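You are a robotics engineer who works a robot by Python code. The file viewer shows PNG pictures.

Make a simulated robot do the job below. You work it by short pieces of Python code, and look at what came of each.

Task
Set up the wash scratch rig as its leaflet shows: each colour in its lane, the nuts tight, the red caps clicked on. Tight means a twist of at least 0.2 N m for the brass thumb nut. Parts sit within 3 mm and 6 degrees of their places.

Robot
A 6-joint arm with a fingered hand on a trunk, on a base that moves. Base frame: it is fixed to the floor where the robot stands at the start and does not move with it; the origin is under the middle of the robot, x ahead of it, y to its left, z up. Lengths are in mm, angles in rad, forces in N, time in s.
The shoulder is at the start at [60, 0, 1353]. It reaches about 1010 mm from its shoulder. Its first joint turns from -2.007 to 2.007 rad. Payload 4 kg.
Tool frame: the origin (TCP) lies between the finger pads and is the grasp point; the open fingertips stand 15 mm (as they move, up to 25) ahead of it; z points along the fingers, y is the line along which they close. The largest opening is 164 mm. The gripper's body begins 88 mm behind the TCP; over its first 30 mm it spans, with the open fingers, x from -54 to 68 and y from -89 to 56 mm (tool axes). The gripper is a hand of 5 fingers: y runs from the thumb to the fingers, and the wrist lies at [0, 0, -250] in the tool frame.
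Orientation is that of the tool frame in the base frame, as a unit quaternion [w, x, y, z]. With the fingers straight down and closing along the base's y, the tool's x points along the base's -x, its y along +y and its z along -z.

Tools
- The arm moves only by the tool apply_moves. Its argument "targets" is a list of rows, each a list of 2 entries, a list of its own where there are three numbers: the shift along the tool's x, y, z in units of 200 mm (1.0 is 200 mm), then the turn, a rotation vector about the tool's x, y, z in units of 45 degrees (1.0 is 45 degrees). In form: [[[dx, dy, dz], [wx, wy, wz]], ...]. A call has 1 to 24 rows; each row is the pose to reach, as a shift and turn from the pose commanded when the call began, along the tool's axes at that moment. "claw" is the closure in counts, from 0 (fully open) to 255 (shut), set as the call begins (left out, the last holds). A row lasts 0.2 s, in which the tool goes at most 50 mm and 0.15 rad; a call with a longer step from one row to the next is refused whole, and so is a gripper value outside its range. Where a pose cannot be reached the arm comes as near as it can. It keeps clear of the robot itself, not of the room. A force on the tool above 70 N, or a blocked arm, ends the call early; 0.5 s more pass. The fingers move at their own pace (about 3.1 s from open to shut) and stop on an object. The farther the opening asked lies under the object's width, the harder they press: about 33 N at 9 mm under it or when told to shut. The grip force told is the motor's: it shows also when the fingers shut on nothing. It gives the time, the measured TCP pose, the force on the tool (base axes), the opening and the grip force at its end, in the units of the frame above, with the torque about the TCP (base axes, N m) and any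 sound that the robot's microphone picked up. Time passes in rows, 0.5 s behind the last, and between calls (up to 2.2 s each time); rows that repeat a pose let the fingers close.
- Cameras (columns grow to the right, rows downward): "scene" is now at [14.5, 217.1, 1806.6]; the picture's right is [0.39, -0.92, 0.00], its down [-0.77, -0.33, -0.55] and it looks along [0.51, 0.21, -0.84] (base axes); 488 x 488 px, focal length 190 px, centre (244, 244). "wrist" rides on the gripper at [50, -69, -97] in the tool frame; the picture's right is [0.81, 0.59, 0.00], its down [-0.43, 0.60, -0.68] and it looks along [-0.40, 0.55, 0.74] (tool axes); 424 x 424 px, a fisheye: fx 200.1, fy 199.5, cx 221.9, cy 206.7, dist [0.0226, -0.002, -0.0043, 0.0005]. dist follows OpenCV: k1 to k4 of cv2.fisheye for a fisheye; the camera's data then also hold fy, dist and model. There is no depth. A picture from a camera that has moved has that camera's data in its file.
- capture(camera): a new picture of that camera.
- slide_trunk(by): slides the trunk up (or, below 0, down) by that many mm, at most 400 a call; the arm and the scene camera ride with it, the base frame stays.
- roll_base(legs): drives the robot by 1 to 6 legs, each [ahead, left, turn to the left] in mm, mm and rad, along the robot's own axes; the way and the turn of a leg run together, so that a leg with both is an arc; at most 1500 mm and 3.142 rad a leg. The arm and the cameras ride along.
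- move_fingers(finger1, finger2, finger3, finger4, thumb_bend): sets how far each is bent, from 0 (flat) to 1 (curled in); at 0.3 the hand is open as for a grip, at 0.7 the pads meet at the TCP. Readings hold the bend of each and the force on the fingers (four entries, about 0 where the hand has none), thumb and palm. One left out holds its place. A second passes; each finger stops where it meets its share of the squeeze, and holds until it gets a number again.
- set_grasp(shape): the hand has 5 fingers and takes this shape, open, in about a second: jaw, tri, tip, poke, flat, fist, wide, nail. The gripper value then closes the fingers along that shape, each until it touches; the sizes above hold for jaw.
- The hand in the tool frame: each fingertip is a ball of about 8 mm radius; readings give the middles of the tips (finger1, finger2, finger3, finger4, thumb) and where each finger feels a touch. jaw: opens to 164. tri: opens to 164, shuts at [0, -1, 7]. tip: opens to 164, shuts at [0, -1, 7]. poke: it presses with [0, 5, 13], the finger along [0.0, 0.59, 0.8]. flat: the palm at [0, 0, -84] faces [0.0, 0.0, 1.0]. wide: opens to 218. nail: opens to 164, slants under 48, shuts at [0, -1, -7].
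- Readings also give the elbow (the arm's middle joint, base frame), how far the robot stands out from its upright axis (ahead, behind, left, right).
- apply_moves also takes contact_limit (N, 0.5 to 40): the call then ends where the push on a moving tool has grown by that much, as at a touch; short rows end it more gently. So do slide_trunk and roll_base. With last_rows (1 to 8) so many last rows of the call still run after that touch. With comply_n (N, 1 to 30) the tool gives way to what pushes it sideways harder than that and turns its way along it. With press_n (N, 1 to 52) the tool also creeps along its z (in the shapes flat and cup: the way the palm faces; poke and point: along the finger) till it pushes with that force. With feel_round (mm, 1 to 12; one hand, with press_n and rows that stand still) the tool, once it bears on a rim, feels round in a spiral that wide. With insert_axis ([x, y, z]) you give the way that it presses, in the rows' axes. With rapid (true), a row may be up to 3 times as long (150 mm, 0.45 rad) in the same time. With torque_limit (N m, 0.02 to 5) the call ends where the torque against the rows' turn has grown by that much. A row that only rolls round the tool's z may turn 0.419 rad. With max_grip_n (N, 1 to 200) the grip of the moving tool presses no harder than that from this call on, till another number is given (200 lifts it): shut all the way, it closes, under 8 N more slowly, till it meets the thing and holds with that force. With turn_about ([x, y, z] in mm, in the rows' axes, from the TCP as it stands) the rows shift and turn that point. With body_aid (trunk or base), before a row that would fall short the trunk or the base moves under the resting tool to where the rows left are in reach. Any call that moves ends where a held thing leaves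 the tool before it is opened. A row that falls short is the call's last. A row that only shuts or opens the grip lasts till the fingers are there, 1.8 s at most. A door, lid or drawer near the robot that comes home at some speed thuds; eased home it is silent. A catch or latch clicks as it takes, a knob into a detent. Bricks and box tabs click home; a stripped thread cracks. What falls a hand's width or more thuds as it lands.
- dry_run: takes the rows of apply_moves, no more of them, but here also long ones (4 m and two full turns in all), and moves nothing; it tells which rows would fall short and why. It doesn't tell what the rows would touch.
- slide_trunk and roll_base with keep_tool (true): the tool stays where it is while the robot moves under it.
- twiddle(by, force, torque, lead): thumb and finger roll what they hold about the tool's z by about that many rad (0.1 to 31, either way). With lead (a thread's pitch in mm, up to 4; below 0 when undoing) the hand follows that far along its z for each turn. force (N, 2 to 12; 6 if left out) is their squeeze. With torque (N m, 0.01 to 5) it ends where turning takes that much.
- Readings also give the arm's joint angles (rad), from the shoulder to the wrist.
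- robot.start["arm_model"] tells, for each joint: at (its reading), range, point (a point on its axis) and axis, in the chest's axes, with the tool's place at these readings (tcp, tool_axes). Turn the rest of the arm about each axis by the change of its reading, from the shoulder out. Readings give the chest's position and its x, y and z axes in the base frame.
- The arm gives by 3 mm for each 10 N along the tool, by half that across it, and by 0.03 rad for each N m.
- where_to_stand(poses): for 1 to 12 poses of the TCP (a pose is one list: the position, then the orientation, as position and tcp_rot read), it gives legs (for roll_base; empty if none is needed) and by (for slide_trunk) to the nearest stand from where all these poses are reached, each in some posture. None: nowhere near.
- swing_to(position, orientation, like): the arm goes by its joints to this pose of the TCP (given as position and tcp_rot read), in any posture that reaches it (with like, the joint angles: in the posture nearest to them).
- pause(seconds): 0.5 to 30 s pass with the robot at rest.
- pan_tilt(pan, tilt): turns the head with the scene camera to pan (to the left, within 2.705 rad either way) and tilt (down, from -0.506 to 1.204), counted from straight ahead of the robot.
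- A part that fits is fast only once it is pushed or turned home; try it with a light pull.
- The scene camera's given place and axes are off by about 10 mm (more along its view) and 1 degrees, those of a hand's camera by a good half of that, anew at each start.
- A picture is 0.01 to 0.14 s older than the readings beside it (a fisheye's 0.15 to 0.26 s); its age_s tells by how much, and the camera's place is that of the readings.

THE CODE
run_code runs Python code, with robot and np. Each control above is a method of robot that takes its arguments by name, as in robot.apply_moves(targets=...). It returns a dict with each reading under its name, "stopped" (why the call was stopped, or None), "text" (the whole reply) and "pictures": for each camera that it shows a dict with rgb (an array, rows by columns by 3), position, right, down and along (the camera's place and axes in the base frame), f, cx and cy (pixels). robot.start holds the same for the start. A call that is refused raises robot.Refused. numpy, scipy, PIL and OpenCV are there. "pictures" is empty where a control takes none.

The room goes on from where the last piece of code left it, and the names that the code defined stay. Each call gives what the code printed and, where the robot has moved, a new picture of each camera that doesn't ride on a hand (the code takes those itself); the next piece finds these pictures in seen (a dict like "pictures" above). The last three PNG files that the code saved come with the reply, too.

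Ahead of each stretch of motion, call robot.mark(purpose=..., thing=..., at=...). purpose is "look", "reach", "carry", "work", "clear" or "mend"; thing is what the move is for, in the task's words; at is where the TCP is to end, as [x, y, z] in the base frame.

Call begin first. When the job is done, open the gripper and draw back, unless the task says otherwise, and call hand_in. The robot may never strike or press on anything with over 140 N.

Request:
begin()

```text
The code runs in /workdir/runs/start0.
time: 0.0
position: [497.9, -98.2, 1198.2]
tcp_rot: [0.0, 0.0, 1.0, 0.0]
ft_force: [0.2, -0.2, -0.6]
wrist_torque: [-0.01, 0.0, 0.0]
gripper_width: 164.0
finger_force: 0.1
shape: jaw
bend: [0.3, 0.3, 0.3, 0.3, 0.3]
finger forces: [0.0, 0.0, 0.0, 0.0, 0.0, 0.0]
fingertips: [[84.8, -28.0, 6.8], [53.2, 72.7, 7.5], [-52.7, 72.9, 7.4], [-84.6, -27.7, 7.4], [0.3, -89.8, 7.3]]
joint angles: [0.222, 0.234, 0.0, 2.061, 0.0, 0.846, -1.792]
elbow: [177.2, -24.3, 1684.8]
trunk travel left (down, up): [-881.0, 109.0]
robot x, y, heading: [-3.8, 3.2, 0.004]
stands out: [595.0, 308.0, 308.0, 308.0]
chest position: [0.3, 1.4, 1351.4]
chest axes: [[1.0, 0.0, -0.0011], [0.0, 1.0, -0.0005], [0.0011, 0.0005, 1.0]]
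head pan, tilt: [0.401, 0.988]
at 0 s; pictures: scene
```

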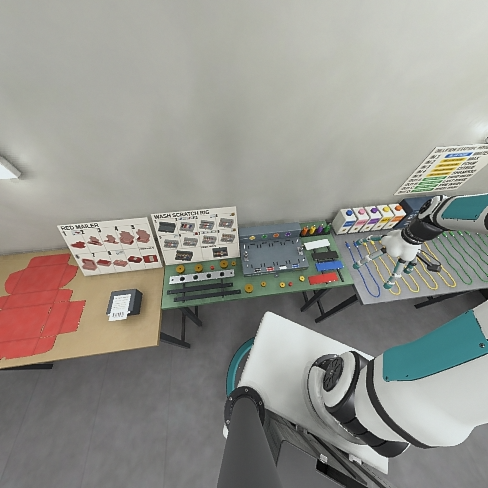

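```python
import numpy as np, cv2
from PIL import Image
print(robot.start.keys())
for k,v in robot.start.items():
    if k not in('pictures','text'): print(k,v)
p=robot.start['pictures']['scene']
print({k:v for k,v in p.items() if k!='rgb'})
im=Image.fromarray(p['rgb'])
im.crop((140,190,370,320)).resize((1380,780),Image.LANCZOS).save('a.png')
w=robot.capture(camera='wrist')
print(w.keys())
pw=w['pictures']['wrist']
print({k:v for k,v in pw.items() if k!='rgb'})
Image.fromarray(pw['rgb']).resize((848,848),Image.LANCZOS).save('b.png')
```

```text
dict_keys(['stopped', 'text', 'time', 'position', 'tcp_rot', 'ft_force', 'wrist_torque', 'gripper_width', 'finger_force', 'shape', 'bend', 'finger forces', 'fingertips', 'joint angles', 'elbow', 'trunk travel left (down, up)', 'robot x, y, heading', 'stands out', 'chest position', 'chest axes', 'head pan, tilt', 'pictures', 'arm_model'])
stopped None
time 0.0
position [497.9, -98.2, 1198.2]
tcp_rot [0.0, 0.0, 1.0, 0.0]
ft_force [0.2, -0.2, -0.6]
wrist_torque [-0.01, 0.0, 0.0]
gripper_width 164.0
finger_force 0.1
shape jaw
bend [0.3, 0.3, 0.3, 0.3, 0.3]
finger forces [0.0, 0.0, 0.0, 0.0, 0.0, 0.0]
fingertips [[84.8, -28.0, 6.8], [53.2, 72.7, 7.5], [-52.7, 72.9, 7.4], [-84.6, -27.7, 7.4], [0.3, -89.8, 7.3]]
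joint angles [0.222, 0.234, 0.0, 2.061, 0.0, 0.846, -1.792]
elbow [177.2, -24.3, 1684.8]
trunk travel left (down, up) [-881.0, 109.0]
robot x, y, heading [-3.8, 3.2, 0.004]
stands out [595.0, 308.0, 308.0, 308.0]
chest position [0.3, 1.4, 1351.4]
chest axes [[1.0, 0.0, -0.0011], [0.0, 1.0, -0.0005], [0.0011, 0.0005, 1.0]]
head pan, tilt [0.401, 0.988]
arm_model {'at': [0.22166, 0.23353, 0.0, 2.06123, -0.00017, 0.84666, -1.79228], 'range': [[-1.95477, 1.95477], [-0.31416, 2.70526], [0.0, 0.0], [0.03491, 2.56563], [-2.86234, 2.86234], [-1.41372, 1.41372], [-3.00197, 3.00197]], 'point': [[58.6, -0.7, -99.6], [58.5, -0.7, 0.4], [82.3, -6.2, 103.4], [174.8, -27.2, 334.7], [294.5, -54.1, 278.3], [495.6, -99.3, 96.4], [495.7, -99.3, 26.4]], 'axis': [[0.0011, 0.0005, -1.0], [0.2198, 0.9755, 0.0008], [0.0, 0.0, 0.0], [0.2198, 0.9755, 0.0008], [0.7316, -0.1643, -0.6617], [0.2197, 0.9756, 0.0007], [0.0011, 0.0005, -1.0]], 'slides': [False, False, False, False, False, False, False], 'tcp': [495.9, -99.2, -153.6], 'tool_axes': [[-1.0, 0.0, -0.0011], [0.0, 1.0, 0.0005], [0.0011, 0.0005, -1.0]]}
{'position': array([  14.5,  217.1, 1806.6]), 'right': array([ 3.900e-01, -9.208e-01,  1.000e-04]), 'down': array([-0.7696, -0.326 , -0.5491]), 'along': array([ 0.5056,  0.2141, -0.8358]), 'f': 189.6, 'cx': 244.0, 'cy': 244.0, 'age_s': 0.112}
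dict_keys(['stopped', 'text', 'taken', 'pictures'])
{'position': array([ 450.9, -166.3, 1295.1]), 'right': array([-8.087e-01,  5.882e-01, -6.000e-04]), 'down': array([0.4325, 0.5953, 0.6772]), 'along': array([ 0.3987,  0.5474, -0.7358]), 'f': 200.1, 'cx': 221.9, 'cy': 206.7, 'fy': 199.5, 'dist': array([ 0.0226, -0.002 , -0.0043,  0.0005]), 'model': 'fisheye', 'age_s': 0.224}
at 0 s; pictures: a.png, b.png
```

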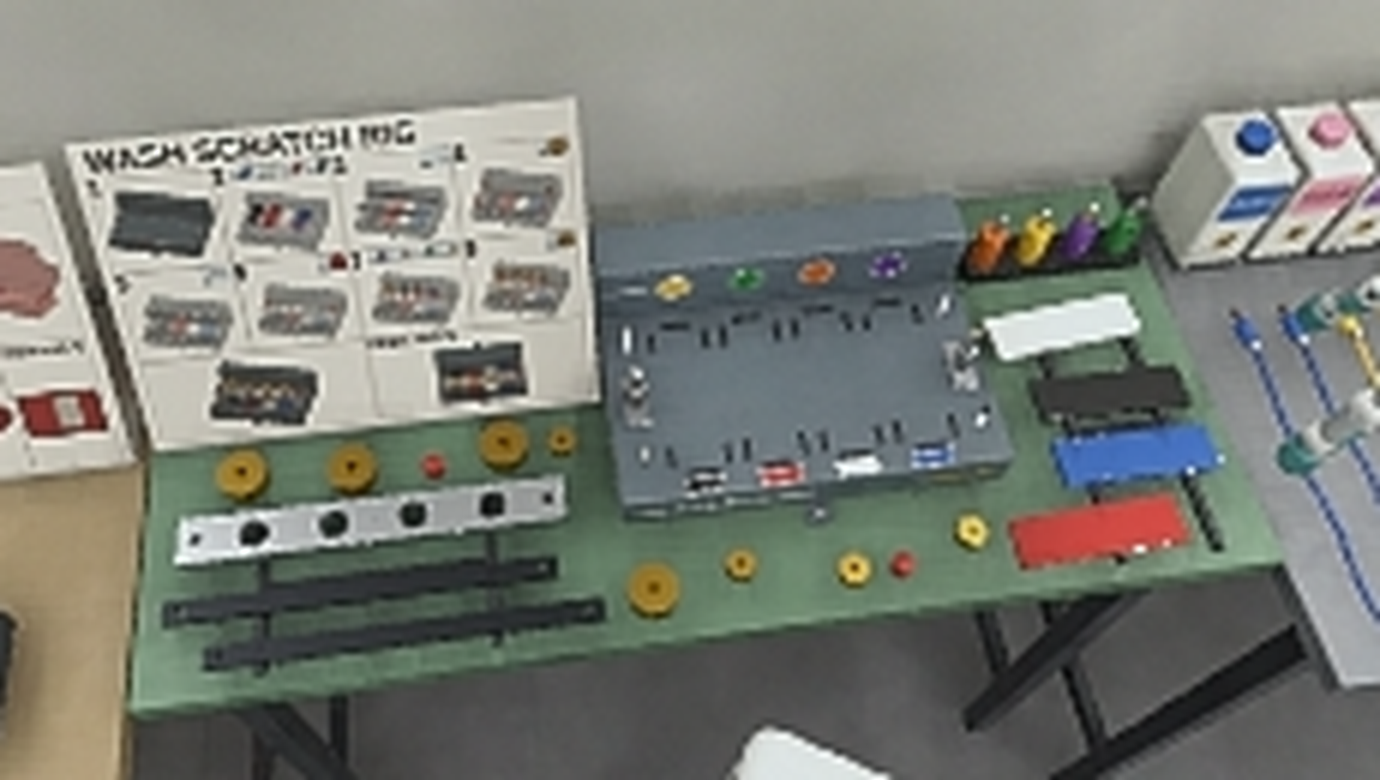

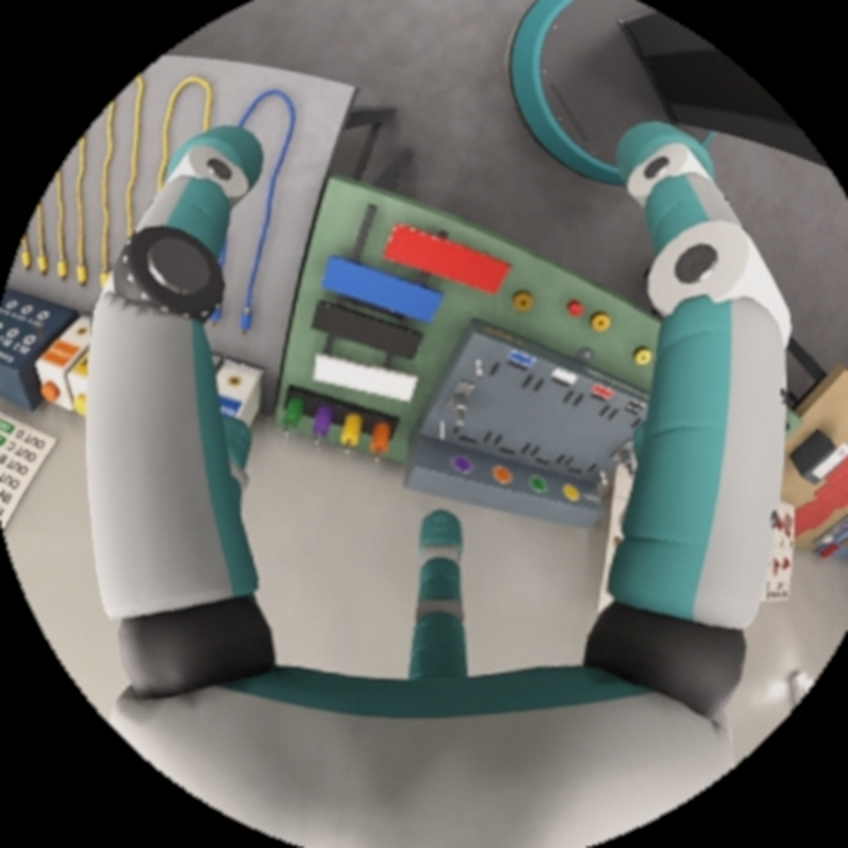

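```python
from scipy.spatial.transform import Rotation as Rot
np.set_printoptions(precision=2,suppress=True)
def ray(p,u,v):
    if p.get('model')=='fisheye':
        K=np.array([[p['f'],0,p['cx']],[0,p['fy'],p['cy']],[0,0,1]])
        x=(u-p['cx'])/p['f']; y=(v-p['cy'])/p['fy']
        td=np.hypot(x,y); t=td; k=p['dist']
        for i in range(20):
            t=td/(1+k[0]*t**2+k[1]*t**4+k[2]*t**6+k[3]*t**8)
        d=np.array([np.sin(t)*x/max(td,1e-9),np.sin(t)*y/max(td,1e-9),np.cos(t)])
    else:
        d=np.array([(u-p['cx'])/p['f'],(v-p['cy'])/p['f'],1.0])
    d=d[0]*np.array(p['right'])+d[1]*np.array(p['down'])+d[2]*np.array(p['along'])
    return np.array(p['position'],float),d/np.linalg.norm(d)
def proj(p,X):
    X=np.asarray(X,float)-np.array(p['position'])
    x=X@np.array(p['right']);y=X@np.array(p['down']);z=X@np.array(p['along'])
    if p.get('model')=='fisheye':
        r=np.hypot(x,y);t=np.arctan2(r,z);k=p['dist']
        td=t*(1+k[0]*t**2+k[1]*t**4+k[2]*t**6+k[3]*t**8)
        s=td/np.maximum(r,1e-9)
        return np.stack([p['cx']+p['f']*x*s,p['cy']+p['fy']*y*s],-1)
    return np.stack([p['cx']+p['f']*x/z,p['cy']+p['f']*y/z],-1)
def onz(p,u,v,z):
    o,d=ray(p,u,v); return o+d*(z-o[2])/d[2]
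def tri(obs):
    A=np.zeros((3,3));b=np.zeros(3);rs=[]
    for p,u,v in obs:
        o,d=ray(p,u,v);M=np.eye(3)-np.outer(d,d);A+=M;b+=M@o;rs.append((o,M))
    X=np.linalg.solve(A,b)
    return X,[round(float(np.linalg.norm(M@(X-o))),1) for o,M in rs]
S0=robot.start['pictures']['scene'];W0=pw
def s(u,v): return (S0,140+u/6-0.5,190+v/6-0.5)
def ww(u,v): return (W0,u/2-.5,v/2-.5)
for n,a,b in [('red cap',(903,564),(575,308)),('nut',(970,531),(523,300)),('nut2',(854,568),(601,321)),('purple',(886,265),(461,464)),('yellow',(673,287),(571,492)),('corner',(1282,563),(331,179)),('red',(1100,531),(447,258)),('white',(1062,327),(366,378))]:
    print(n,tri([s(*a),ww(*b)]))
```

```text
red cap (array([457.61, 132.89, 829.62]), [9.8, 9.8])
nut (array([512.31,  84.58, 828.18]), [10.6, 10.6])
nut2 (array([435.11, 171.93, 830.92]), [10.9, 10.9])
purple (array([723.09, 240.9 , 892.26]), [10.6, 10.6])
yellow (array([611.01, 422.9 , 895.55]), [13.1, 13.1])
corner (array([ 601.58, -184.03,  821.17]), [5.6, 5.6])
red (array([556.09, -22.72, 836.34]), [8.8, 8.8])
white (array([764.73,  55.53, 832.28]), [10.4, 10.4])
at 0 s; pictures: none, as the robot has not moved
```

```python
def topview(p,z,x0,x1,y0,y1,res=1.0,ang=0.0,org=(0,0),grid=50,interp=cv2.INTER_CUBIC):
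    # picture: up = +x', left = +y'
    xs=np.arange(x1,x0,-res);ys=np.arange(y1,y0,-res)
    Y,X=np.meshgrid(ys,xs)
    c,s_=np.cos(ang),np.sin(ang)
    P=np.stack([org[0]+c*X-s_*Y,org[1]+s_*X+c*Y,np.full_like(X,z)],-1)
    uv=proj(p,P).astype(np.float32)
    im=cv2.remap(p['rgb'],uv[...,0],uv[...,1],interp)
    im=np.ascontiguousarray(im)
    if grid:
        for x in np.arange(np.ceil(x0/grid)*grid,x1,grid):
            r=int(round((x1-x)/res)); cv2.line(im,(0,r),(10,r),(255,255,0),1); cv2.putText(im,'%d'%x,(12,r+4),0,0.4,(255,255,0),1)
            for y in np.arange(np.ceil(y0/grid)*grid,y1,grid):
                cc=int(round((y1-y)/res)); cv2.drawMarker(im,(cc,r),(0,255,255),cv2.MARKER_CROSS,5,1)
        for y in np.arange(np.ceil(y0/grid)*grid,y1,grid):
            cc=int(round((y1-y)/res)); cv2.line(im,(cc,0),(cc,10),(255,255,0),1); cv2.putText(im,'%d'%y,(cc-12,22),0,0.4,(255,255,0),1)
    return im
a=onz(*s(131,718),825);b=onz(*s(1282,563),825);print(a,b,np.arctan2(-(a-b)[0],(a-b)[1]))
Image.fromarray(topview(S0,825,300,1000,-600,650,1.0,0.55)).save('a.png')
for q in [(66,143),(575,97),(600,402),(150,451)]: print(onz(*s(*q),825))
```

```text
[ 82.56 699.51 825.  ] [ 604.19 -179.51  825.  ] 0.5355649223911878
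[ 589.7  1164.38  825.  ]
[885.83 653.33 825.  ]
[516.11 458.52 825.  ]
[297.45 835.92 825.  ]
at 0 s; pictures: a.png
```

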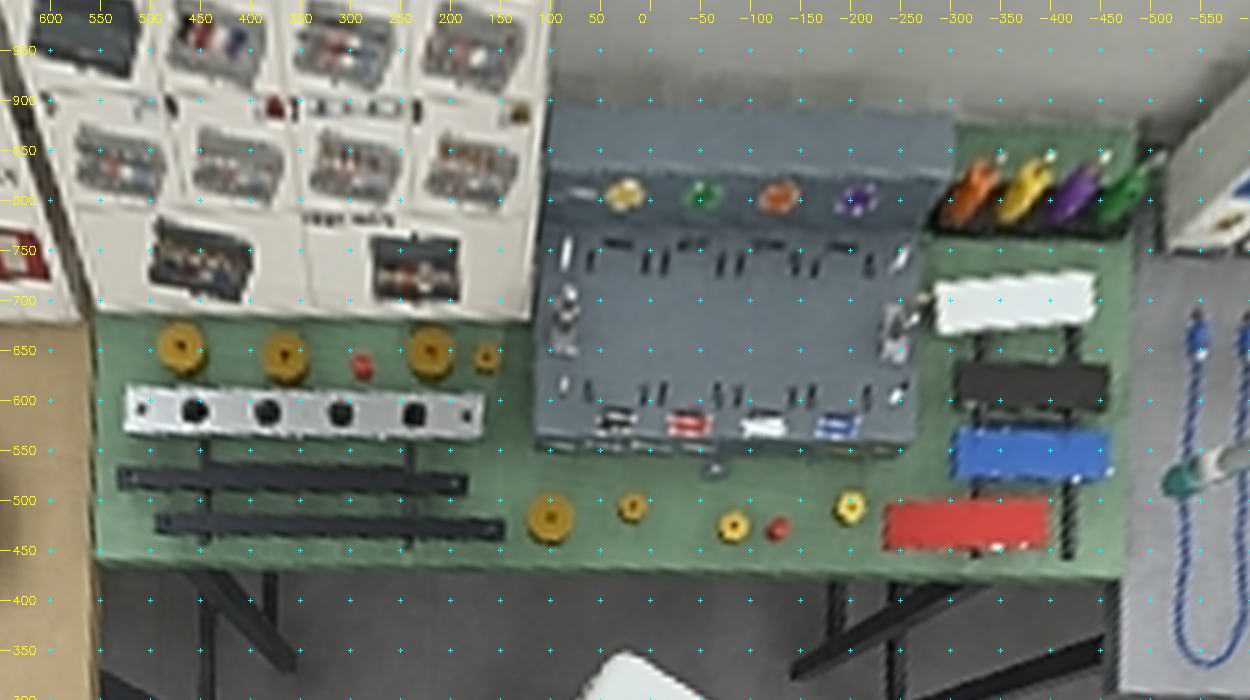

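```python
ANG=0.535
def T2B(u,v,z=None):
    c,s_=np.cos(ANG),np.sin(ANG); r=[c*u-s_*v,s_*u+c*v]
    return np.array(r+([z] if z is not None else []))
def B2T(P):
    P=np.asarray(P,float);c,s_=np.cos(ANG),np.sin(ANG); r=P.copy(); r[...,0]=c*P[...,0]+s_*P[...,1]; r[...,1]=-s_*P[...,0]+c*P[...,1]; return r
for q in [(266,312),(240,385),(387,472),(372,355)]: print(onz(S0,*q,1200))
for q in [(189,346),(201,324),(316,321),(302,310),(416,306)]: print('foot',B2T(onz(S0,*q,0)))
Image.fromarray(S0['rgb']).resize((1464,1464),Image.LANCZOS).save('a.png')
def Rdown(yaw):
    # tool z down; yaw = azimuth of tool y in the base frame
    y=np.array([np.cos(yaw),np.sin(yaw),0]);z=np.array([0,0,-1.]);return np.stack([np.cross(y,z),y,z],1)
def quat(R):
    q=Rot.from_matrix(R).as_quat();return [float(q[3]),float(q[0]),float(q[1]),float(q[2])]
poses=[list(map(float,T2B(*p)))+quat(Rdown(ANG)) for p in [(790,-450,900),(645,465,835),(470,-80,835),(470,-310,840),(790,-450,1000)]]
try: print(robot.where_to_stand(poses=poses)['text'])
except Exception as e: print(e)
```

```text
[ 175.93  211.42 1200.  ]
[ -22.05  212.76 1200.  ]
[ -36.48 -136.64 1200.  ]
[ 181.37  -96.57 1200.  ]
foot [342.56 617.09   0.  ]
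foot [503.95 515.1    0.  ]
foot [ 390.82 -510.76    0.  ]
foot [ 501.06 -414.86    0.  ]
foot [  393.17 -1486.13     0.  ]
legs: [[300.0, 225.0, 0.0], [0.0, 0.0, 0.524]]
by: 0.0
at 0 s; pictures: scene, a.png
```

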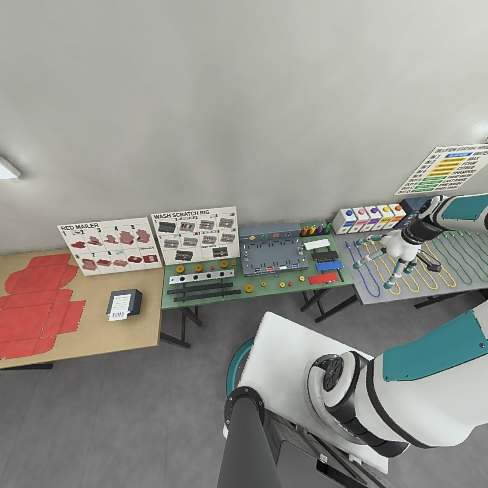

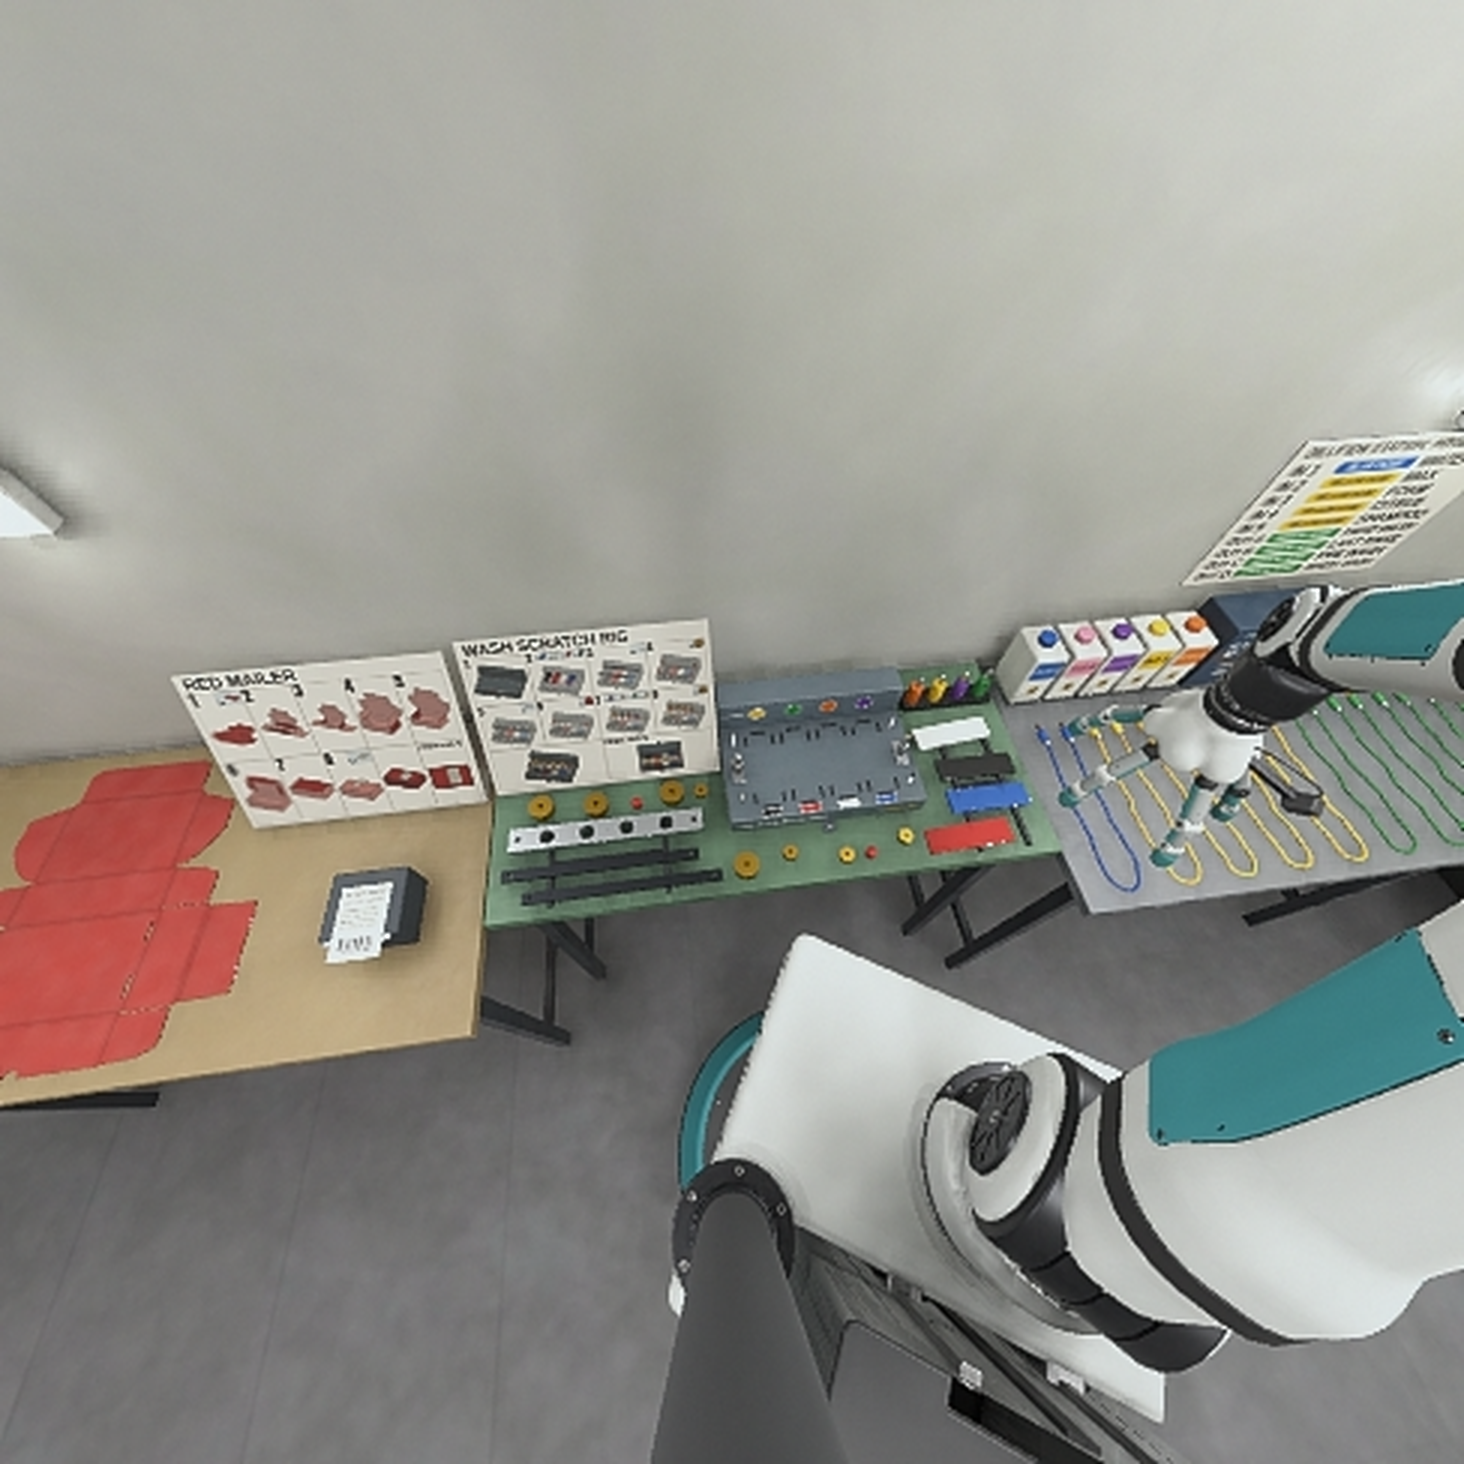

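```python
LOG=[];PICS={}
def st(r,full=False):
    global last
    last=r
    print('t',r['time'],'stop',r['stopped'],'posT',B2T(np.array(r['position'])),'F',r['ft_force'],'Tq',r['wrist_torque'],'w',r['gripper_width'],'gf',r['finger_force'])
    if full: print(r['text'])
    return r
robot.mark(purpose='reach',thing='wash scratch rig',at=[float(x) for x in T2B(628,-168,1068)])
r=st(robot.roll_base(legs=[[145.6,-33.5,0.535]]),True)
r=st(robot.slide_trunk(by=-130))
r=st(robot.pan_tilt(pan=-0.25,tilt=0.95),True)
def cap(name,cam='wrist',save=True,sc=2):
    p=robot.capture(camera=cam)['pictures'][cam]
    p=dict(p);p['tcp']=np.array(last['position']);p['rot']=np.array(last['tcp_rot']);p['read']={k:v for k,v in last.items() if k!='pictures'}
    PICS[name]=p
    if save:
        im=Image.fromarray(p['rgb']);im.resize((im.width*sc,im.height*sc),Image.LANCZOS).save(name+'.png')
    return p
PICS['S0']=S0;PICS['W0']=W0
cap('W1');cap('S1','scene',sc=3)
```

```text
t 1.8 stop None posT [ 631.06 -155.58 1197.1 ] F [0.4, 0.5, 0.4] Tq [-0.03, -0.03, -0.01] w 164.0 gf 0.0
time: 1.8
position: [622.2, 187.9, 1197.1]
tcp_rot: [-0.002, -0.275, 0.961, -0.001]
ft_force: [0.4, 0.5, 0.4]
wrist_torque: [-0.03, -0.03, -0.01]
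gripper_width: 164.0
finger_force: 0.0
shape: jaw
bend: [0.3, 0.3, 0.3, 0.3, 0.3]
finger forces: [0.0, 0.1, 0.0, 0.1, 0.1, 0.0]
fingertips: [[84.8, -28.0, 6.8], [53.2, 72.7, 7.5], [-52.7, 72.9, 7.4], [-84.6, -27.7, 7.4], [0.3, -89.8, 7.3]]
joint angles: [0.222, 0.229, 0.0, 2.066, -0.003, 0.846, -1.791]
elbow: [309.5, 79.6, 1686.8]
trunk travel left (down, up): [-881.0, 109.0]
robot x, y, heading: [148.1, 7.7, 0.559]
stands out: [595.0, 330.0, 316.0, 308.0]
chest position: [149.2, 11.0, 1353.2]
chest axes: [[0.8487, 0.5288, -0.0026], [-0.5288, 0.8487, -0.0006], [0.0019, 0.0019, 1.0]]
head pan, tilt: [0.401, 0.988]
t 4.0 stop None posT [ 631.5  -155.03 1068.8 ] F [-0.6, 0.2, 0.2] Tq [0.03, -0.01, -0.01] w 164.0 gf 0.1
t 5.4 stop None posT [ 631.56 -154.14 1067.8 ] F [0.0, -0.3, -0.8] Tq [0.02, 0.03, 0.01] w 164.0 gf 0.1
time: 5.4
position: [621.9, 189.4, 1067.8]
tcp_rot: [-0.001, -0.275, 0.961, -0.001]
ft_force: [0.0, -0.3, -0.8]
wrist_torque: [0.02, 0.03, 0.01]
gripper_width: 164.0
finger_force: 0.1
shape: jaw
bend: [0.3, 0.3, 0.3, 0.3, 0.3]
finger forces: [0.0, 0.0, 0.0, 0.0, 0.0, 0.0]
fingertips: [[84.8, -28.0, 6.8], [53.2, 72.7, 7.5], [-52.7, 72.9, 7.4], [-84.6, -27.7, 7.4], [0.3, -89.8, 7.3]]
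joint angles: [0.22, 0.234, 0.0, 2.061, -0.002, 0.848, -1.791]
elbow: [311.7, 77.4, 1556.9]
trunk travel left (down, up): [-751.0, 239.0]
robot x, y, heading: [148.1, 7.7, 0.559]
stands out: [595.0, 330.0, 316.0, 308.0]
chest position: [147.6, 9.8, 1222.7]
chest axes: [[0.8487, 0.5288, -0.0011], [-0.5288, 0.8487, -0.0005], [0.0007, 0.001, 1.0]]
head pan, tilt: [-0.25, 0.949]
at 5 s; pictures: scene, W1.png, S1.png
```

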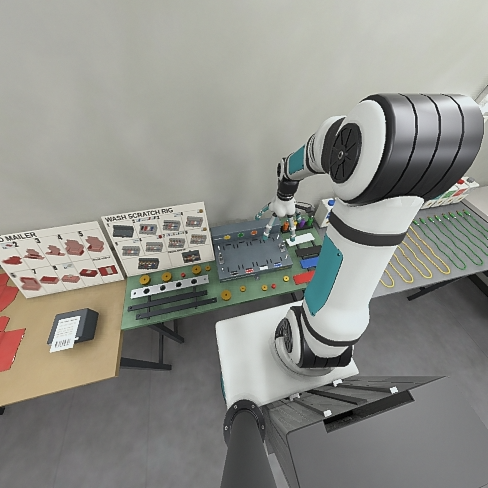

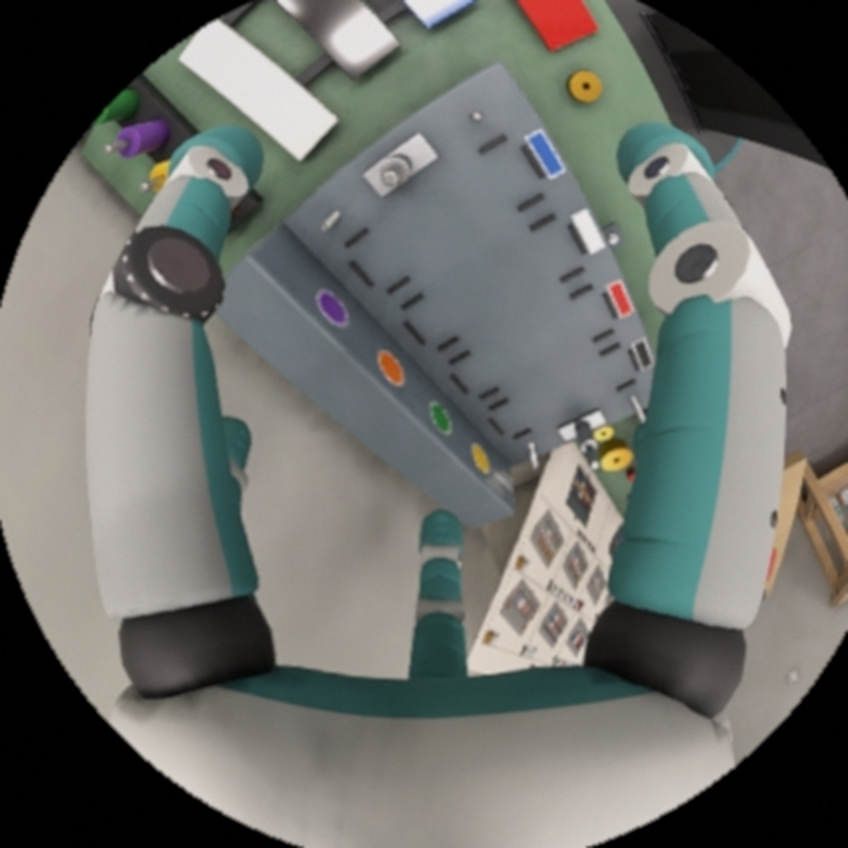

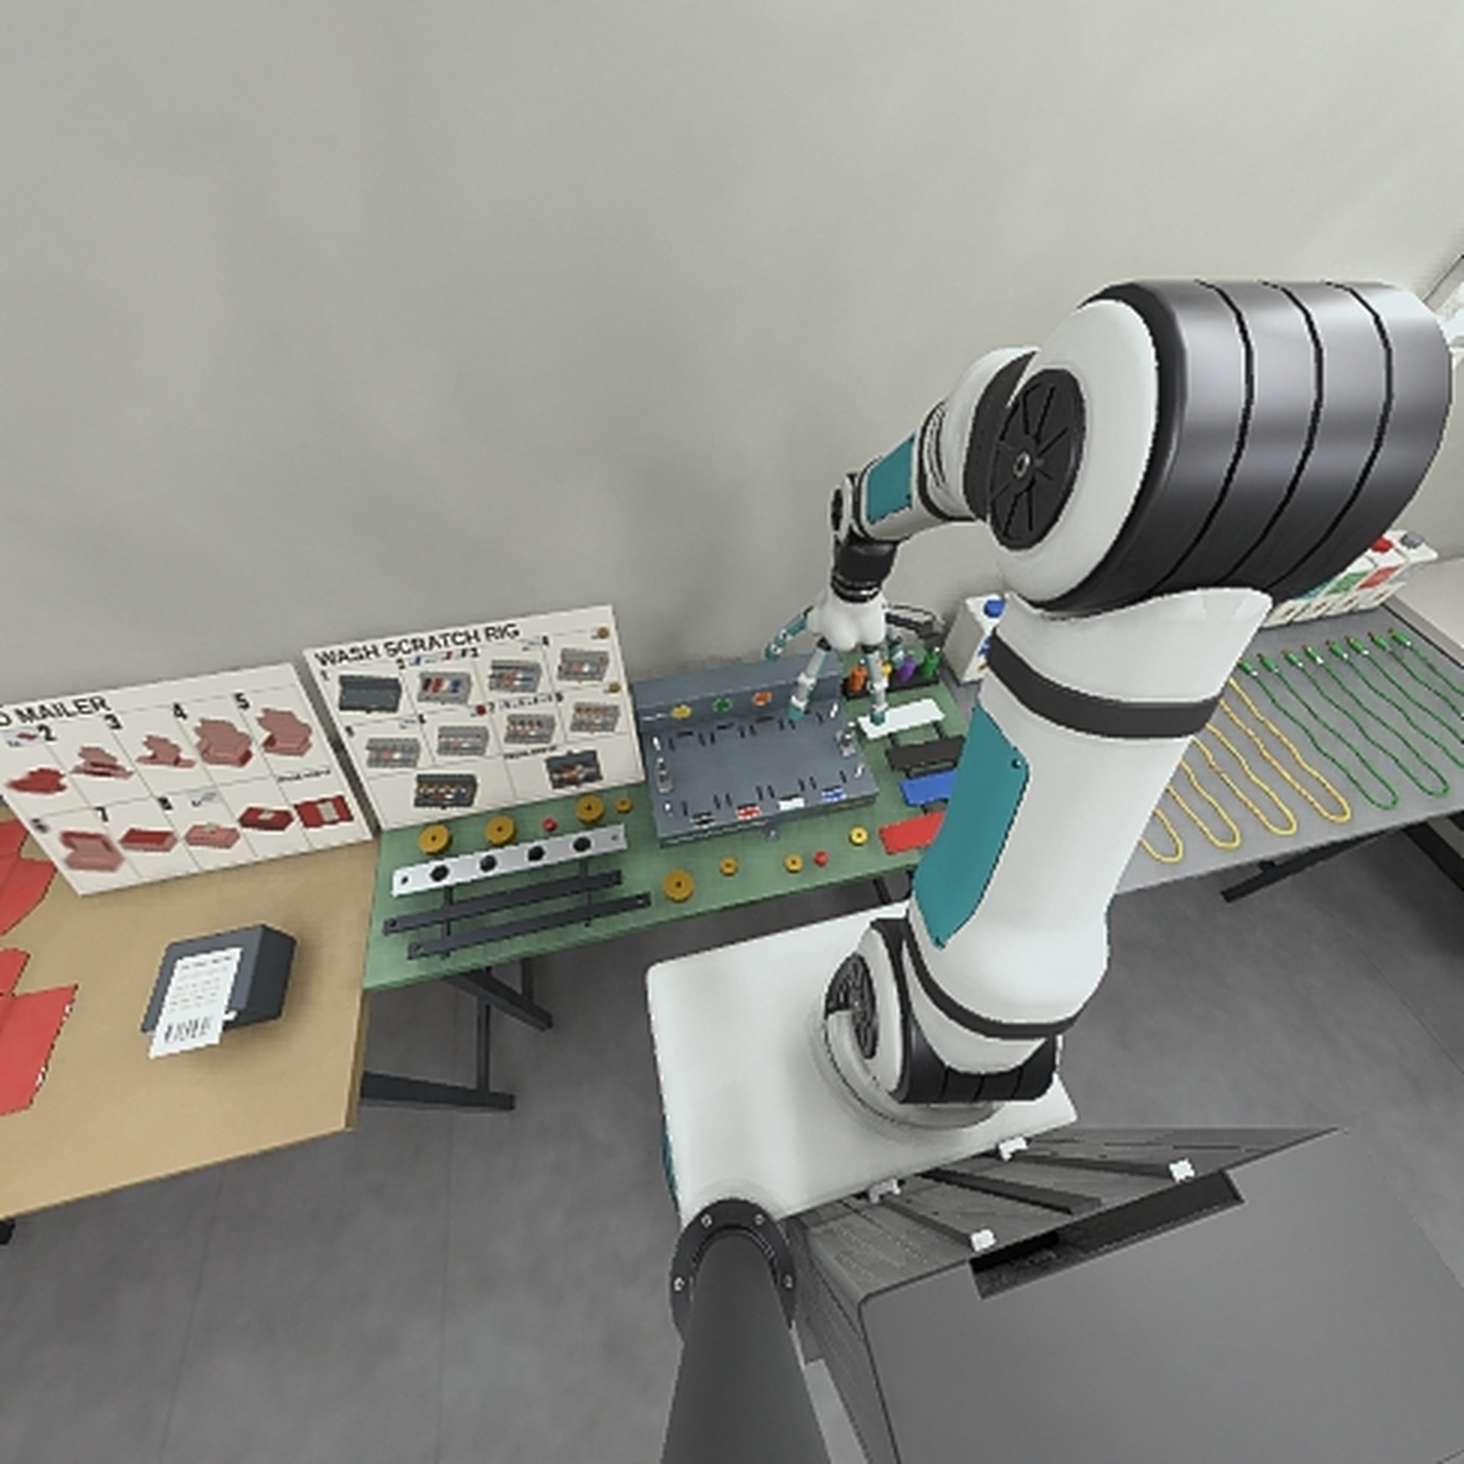

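```python
from scipy.spatial.transform import Slerp
from scipy.interpolate import CubicSpline
RT=Rot.from_euler('z',ANG).as_matrix()   # table -> base
def q2R(q): return Rot.from_quat([q[1],q[2],q[3],q[0]]).as_matrix()
def meas(r=None):
    r=r or last
    return RT.T@np.array(r['position'],float), RT.T@q2R(r['tcp_rot'])
CP,CR=meas()     # commanded pose, table frame
def RD(psi_deg,tilt_deg=0,tilt_az=0):
    # tool down, tool y at azimuth psi (table frame); tool z leaned by tilt toward azimuth tilt_az
    R=Rdown(np.radians(psi_deg)); a=np.radians(tilt_az)
    ax=np.array([np.sin(a),-np.cos(a),0])
    return Rot.from_rotvec(ax*np.radians(tilt_deg)).as_matrix()@R
def row(P,R):
    return [list(map(float,CR.T@(np.asarray(P,float)-CP)/200)),list(map(float,Rot.from_matrix(CR.T@R).as_rotvec()/(np.pi/4)))]
def plan(wps,step=42,astep=0.125,blend=40,ease=True):
    # wps: list of (P,R or None); corners are rounded; returns a list of poses
    Ps=[CP.copy()];Rs=[CR.copy()]
    for P,R in wps: Ps.append(np.asarray(P,float));Rs.append(Rs[-1] if R is None else R)
    n=len(Ps);L=[0]
    for i in range(1,n):
        d=np.linalg.norm(Ps[i]-Ps[i-1])/step;a=Rot.from_matrix(Rs[i-1].T@Rs[i]).magnitude()/astep
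        L.append(L[-1]+max(d,a,1e-3))
    L=np.array(L);N=2000;t=np.linspace(0,L[-1],N)
    P=np.stack([np.interp(t,L,[p[k] for p in Ps]) for k in range(3)],1)
    for i in range(1,n-1):
        d0=np.linalg.norm(Ps[i]-Ps[i-1]);d1=np.linalg.norm(Ps[i+1]-Ps[i])
        if d0<1e-6 or d1<1e-6: continue
        f0=min(0.5,blend/d0);f1=min(0.5,blend/d1)
        t0=L[i]-f0*(L[i]-L[i-1]);t1=L[i]+f1*(L[i+1]-L[i])
        A=Ps[i]+f0*(Ps[i-1]-Ps[i]);B=Ps[i]+f1*(Ps[i+1]-Ps[i]);m=(t>=t0)&(t<=t1)
        w=np.interp(t[m],[t0,L[i],t1],[0,0.5,1])[:,None]
        P[m]=(1-w)**2*A+2*w*(1-w)*Ps[i]+w**2*B
    sl=Slerp(L,Rot.from_matrix(np.array(Rs)));RR=sl(np.clip(t,0,L[-1]))
    ds=np.maximum(np.linalg.norm(np.diff(P,axis=0),axis=1)/step,(RR[:-1].inv()*RR[1:]).magnitude()/astep)
    S=np.r_[0,np.cumsum(ds)];tot=S[-1]
    k=max(1,int(np.ceil(tot)))
    while True:
        v=np.ones(k)
        if ease:
            for j,f in enumerate([0.4,0.8]):
                if j<k: v[j]=min(v[j],f)
            for j,f in enumerate([0.25,0.6]):
                if j<k: v[k-1-j]=min(v[k-1-j],f)
        if v.sum()>=tot: break
        k+=1
    ss=np.cumsum(v)/v.sum()*tot
    tt=np.interp(ss,S,t);tt[-1]=L[-1]
    out=[(np.array([np.interp(x,t,P[:,j]) for j in range(3)]),sl(min(x,L[-1])).as_matrix()) for x in tt]
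    out[-1]=(Ps[-1],Rs[-1])
    return out
def run(poses,quiet=False,**kw):
    global CP,CR,last
    nc=int(np.ceil(len(poses)/24));per=int(np.ceil(len(poses)/nc))
    for i in range(0,len(poses),per):
        ch=poses[i:i+per]
        r=robot.apply_moves(targets=[row(P,R) for P,R in ch],**kw);last=r
        if r['stopped'] or 'press_n' in kw or 'comply_n' in kw:
            mp,mR=meas(r);CP=mp;CR=ch[-1][1] if Rot.from_matrix(ch[-1][1].T@mR).magnitude()<0.015 else mR
            LOG.append(('reset',r['time']))
            if r['stopped']: break
        else:
            CP,CR=ch[-1][0].copy(),ch[-1][1].copy()
    mp,mR=meas(r)
    if not quiet:
        print('t',r['time'],'stop',r['stopped'],'pos',mp,'err',mp-CP,'rerr(deg)',np.degrees(Rot.from_matrix(mR@CR.T).as_rotvec()),'F',RT.T@np.array(r['ft_force']),'Tq',RT.T@np.array(r['wrist_torque']),'w',r['gripper_width'],'gf',r['finger_force'])
        extra=[l for l in r['text'].split('\n') if l.split(':')[0] not in KNOWN]
        if extra: print('  ',extra)
    return r
KNOWN=set(robot.start.keys())
def go(wps,step=42,astep=0.125,blend=40,ease=True,**kw): return run(plan(wps,step,astep,blend,ease),**kw)
def dry(poses):
    idx=np.unique(np.linspace(0,len(poses)-1,min(24,len(poses))).round().astype(int))
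    print(robot.dry_run(targets=[row(*poses[i]) for i in idx])['text'])
def mark(purpose,thing,P): robot.mark(purpose=purpose,thing=thing,at=[float(x) for x in RT@np.asarray(P,float)])
CAMT=np.array([50,-69,-97.])
def cap(name,cam='wrist',save=True,sc=2):
    p=robot.capture(camera=cam)['pictures'][cam]
    p=dict(p);p['tcp'],p['R']=meas();p['cp']=CP.copy();p['cr']=CR.copy();p['read']={k:v for k,v in last.items() if k!='pictures'}
    PICS[name]=p
    if save:
        im=Image.fromarray(p['rgb']);im.resize((im.width*sc,im.height*sc),Image.LANCZOS).save(name+'.png')
    return p
PICS['W1']['tcp'],PICS['W1']['R']=meas()
# leaflet corners
def s1(u,v): return (PICS['S1'],u/3-.5,v/3-.5)
for a,b in [((66,143),(303,648)),((575,97),(610,605)),((600,402),(644,782)),((150,451),(381,831))]:
    X,e=tri([s(*a),s1(*b)]);print(B2T(X),e)
R1=RD(36,18,0);cam=np.array([555,335,1140.]);P1=cam-R1@CAMT
print(P1,[ (P1+R1@np.array(f)).round() for f in last['fingertips']])
pp=plan([((600,100,1075),None),(P1,R1)]);pp=plan([(P1,R1)]);dry(pp)
```

```text
[ 813.3   547.52 1113.83] [0.0, 0.0]
[ 823.32  130.08 1098.9 ] [0.6, 0.6]
[664.31 133.07 845.94] [1.6, 1.6]
[678.03 565.54 830.24] [1.0, 1.0]
[ 666.02  335.11 1074.08] [array([ 599.,  387., 1045.]), array([ 695.,  421., 1075.]), array([ 754.,  335., 1095.]), array([ 694.,  250., 1075.]), array([ 599.,  283., 1045.])]
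every row is in reach
fingertips at the last pose, as now bent (base frame): [[317.0, 636.0, 1045.0], [382.0, 713.0, 1076.0], [477.0, 670.0, 1096.0], [469.0, 566.0, 1076.0], [371.0, 545.0, 1045.0]]
at 5 s; pictures: scene
```

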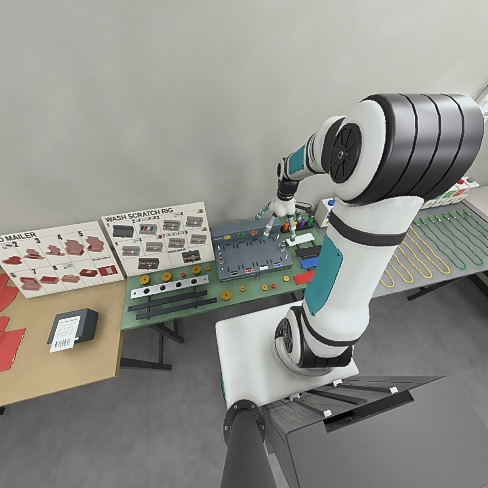

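```python
R1=RD(36,20,0);cam=np.array([535,340,1105.]);P1=cam-R1@CAMT
print(P1,[ (P1+R1@np.array(f)).round() for f in last['fingertips']])
mark('look','leaflet',P1)
go([(P1,R1)])
p=cap('W2')
def rectify(p,O,ex,ey,w,h,res,interp=cv2.INTER_CUBIC,img=None):
    a,b=np.meshgrid(np.arange(0,w,res),np.arange(0,h,res))
    P=(np.asarray(O)+a[...,None]*ex+b[...,None]*ey)@RT.T
    uv=proj(p,P).astype(np.float32)
    return cv2.remap(p['rgb'] if img is None else img,uv[...,0],uv[...,1],interp)
ey=np.array([680-820,0,825-1100.]);ey/=np.linalg.norm(ey)
Image.fromarray(rectify(p,np.array([820,580,1100])-20*ey,np.array([0,-1,0.]),ey,480,350,0.33)).save('a.png')
```

```text
[ 648.25  340.11 1042.99] [array([ 582.,  392., 1012.]), array([ 677.,  426., 1045.]), array([ 735.,  340., 1067.]), array([ 676.,  255., 1045.]), array([ 582.,  288., 1011.])]
t 9.1 stop None pos [ 648.97  339.11 1042.4 ] err [ 0.73 -1.   -0.59] rerr(deg) [-0.17  0.02  0.24] F [ 0.65  0.9  -1.2 ] Tq [0.01 0.03 0.01] w 164.0 gf 0.1
   ["joints allow a turn about the tool's z of: [2.443, -3.491]"]
at 9 s; pictures: scene, W2.png, a.png
```

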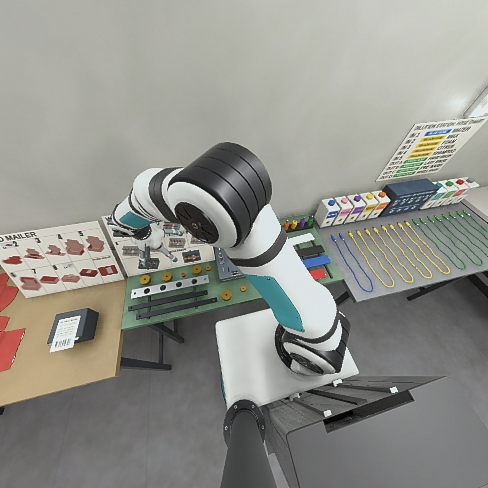

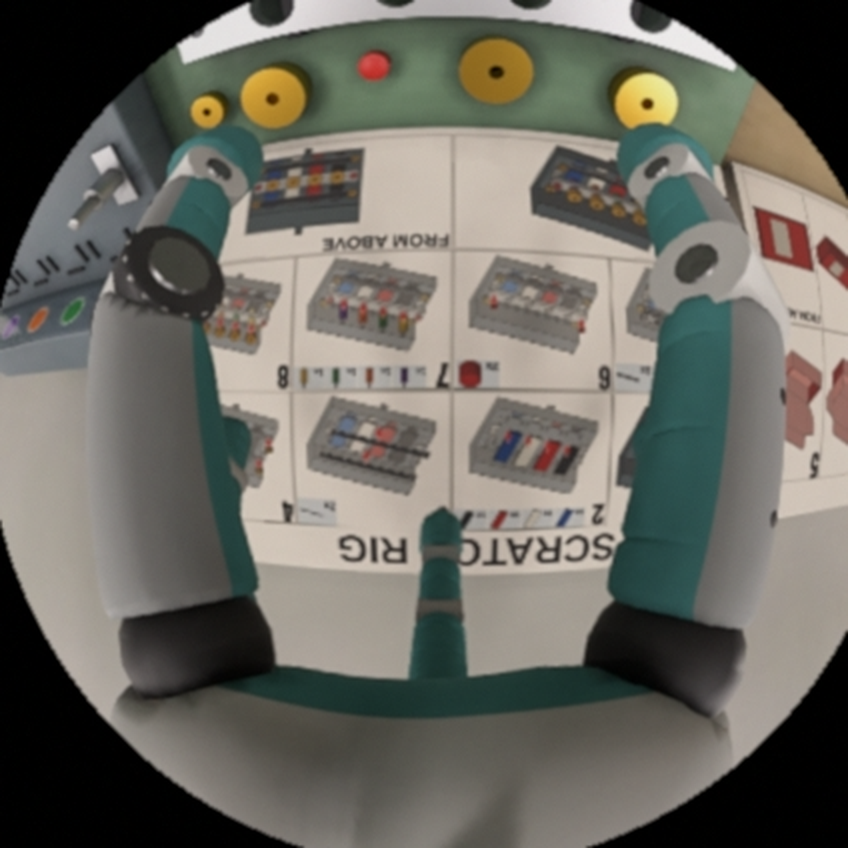

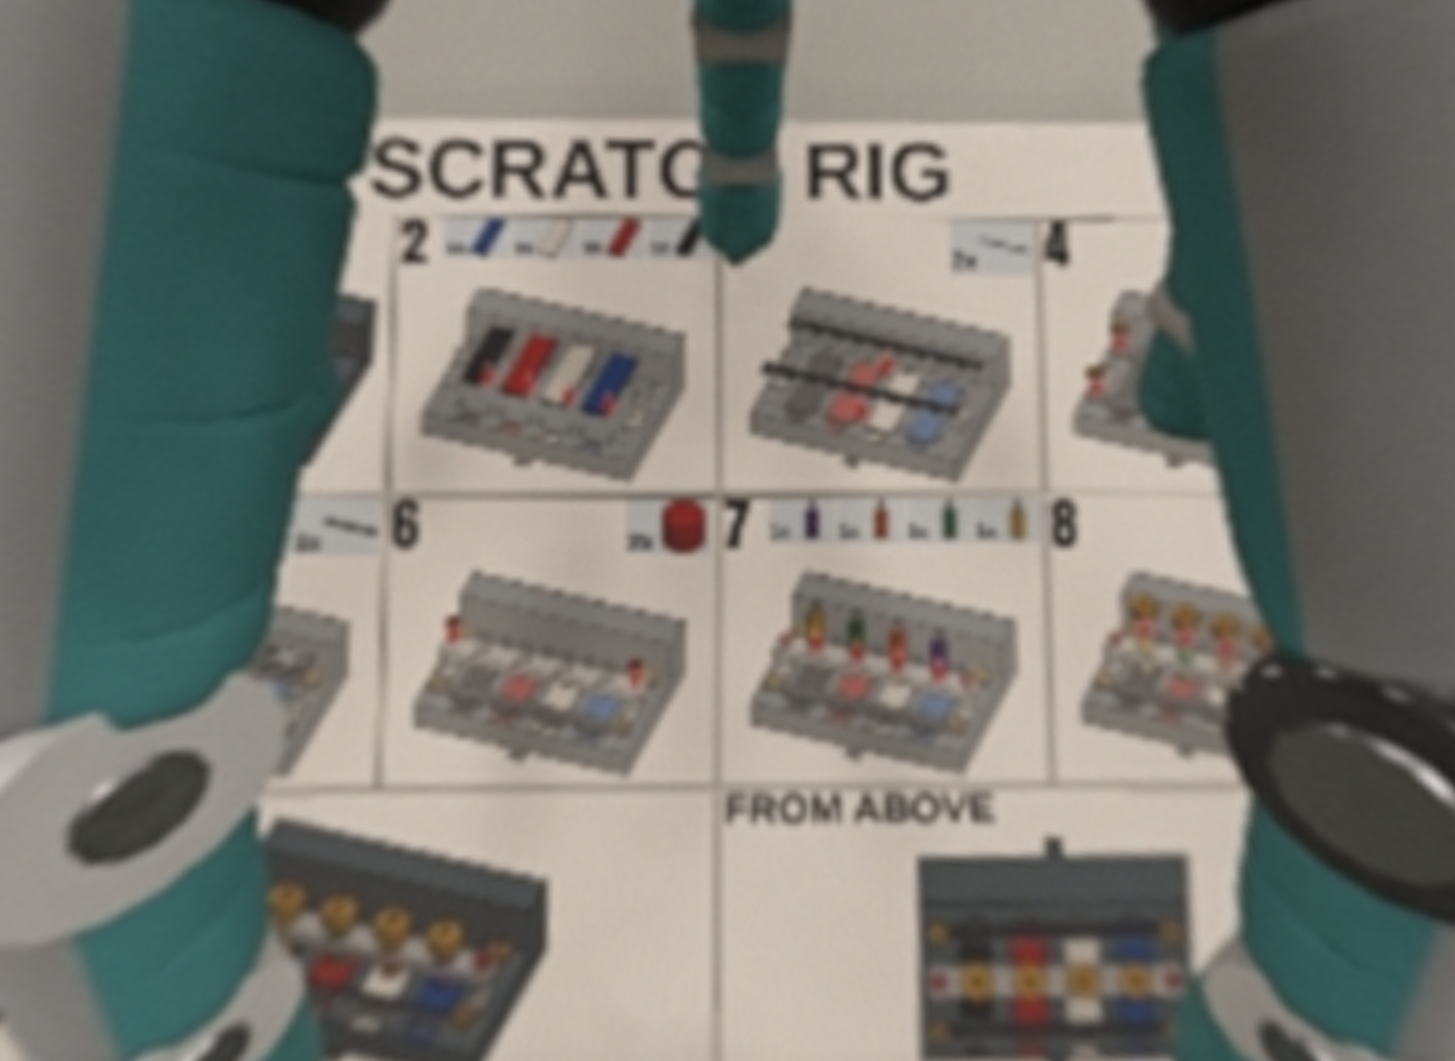

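```python
def cap(name,cam='wrist',save=True,sc=2,n=4):
    ps=[robot.capture(camera=cam)['pictures'][cam] for i in range(n)]
    p=dict(ps[-1]);p['f32']=np.mean([q['rgb'].astype(np.float32) for q in ps],0);p['rgb']=np.clip(p['f32']+.5,0,255).astype(np.uint8)
    p['tcp'],p['R']=meas();p['cp']=CP.copy();p['cr']=CR.copy();p['read']={k:v for k,v in last.items() if k!='pictures'}
    p['sd']=float(np.std(ps[0]['rgb'].astype(float)-ps[-1]['rgb']));p['poss']=[q['position'] for q in ps]
    PICS[name]=p
    if save:
        im=Image.fromarray(p['rgb']);im.resize((im.width*sc,im.height*sc),Image.LANCZOS).save(name+'.png')
    return p
import time;t0=time.time()
p=cap('W2',n=6,save=False);print(p['sd'],p['poss'],time.time()-t0)
def sharp(f,s=1.0,a=1.2):
    return np.clip(f+a*(f-cv2.GaussianBlur(f,(0,0),s)),0,255).astype(np.uint8)
Image.fromarray(rectify(p,np.array([820,480,1100])+40*ey,np.array([0,-1,0.]),ey,300,310,0.22,cv2.INTER_LANCZOS4,sharp(p['f32'],1.0,2))).save('a.png')
```

```text
1.2547296695893808 [array([ 288.1,  563.1, 1104. ]), array([ 288.1,  563.1, 1104. ]), array([ 288.1,  563.1, 1104. ]), array([ 288.1,  563.1, 1104. ]), array([ 288.1,  563.1, 1104. ]), array([ 288.1,  563.1, 1104. ])] 1.5866420269012451
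at 9 s; pictures: a.png
```

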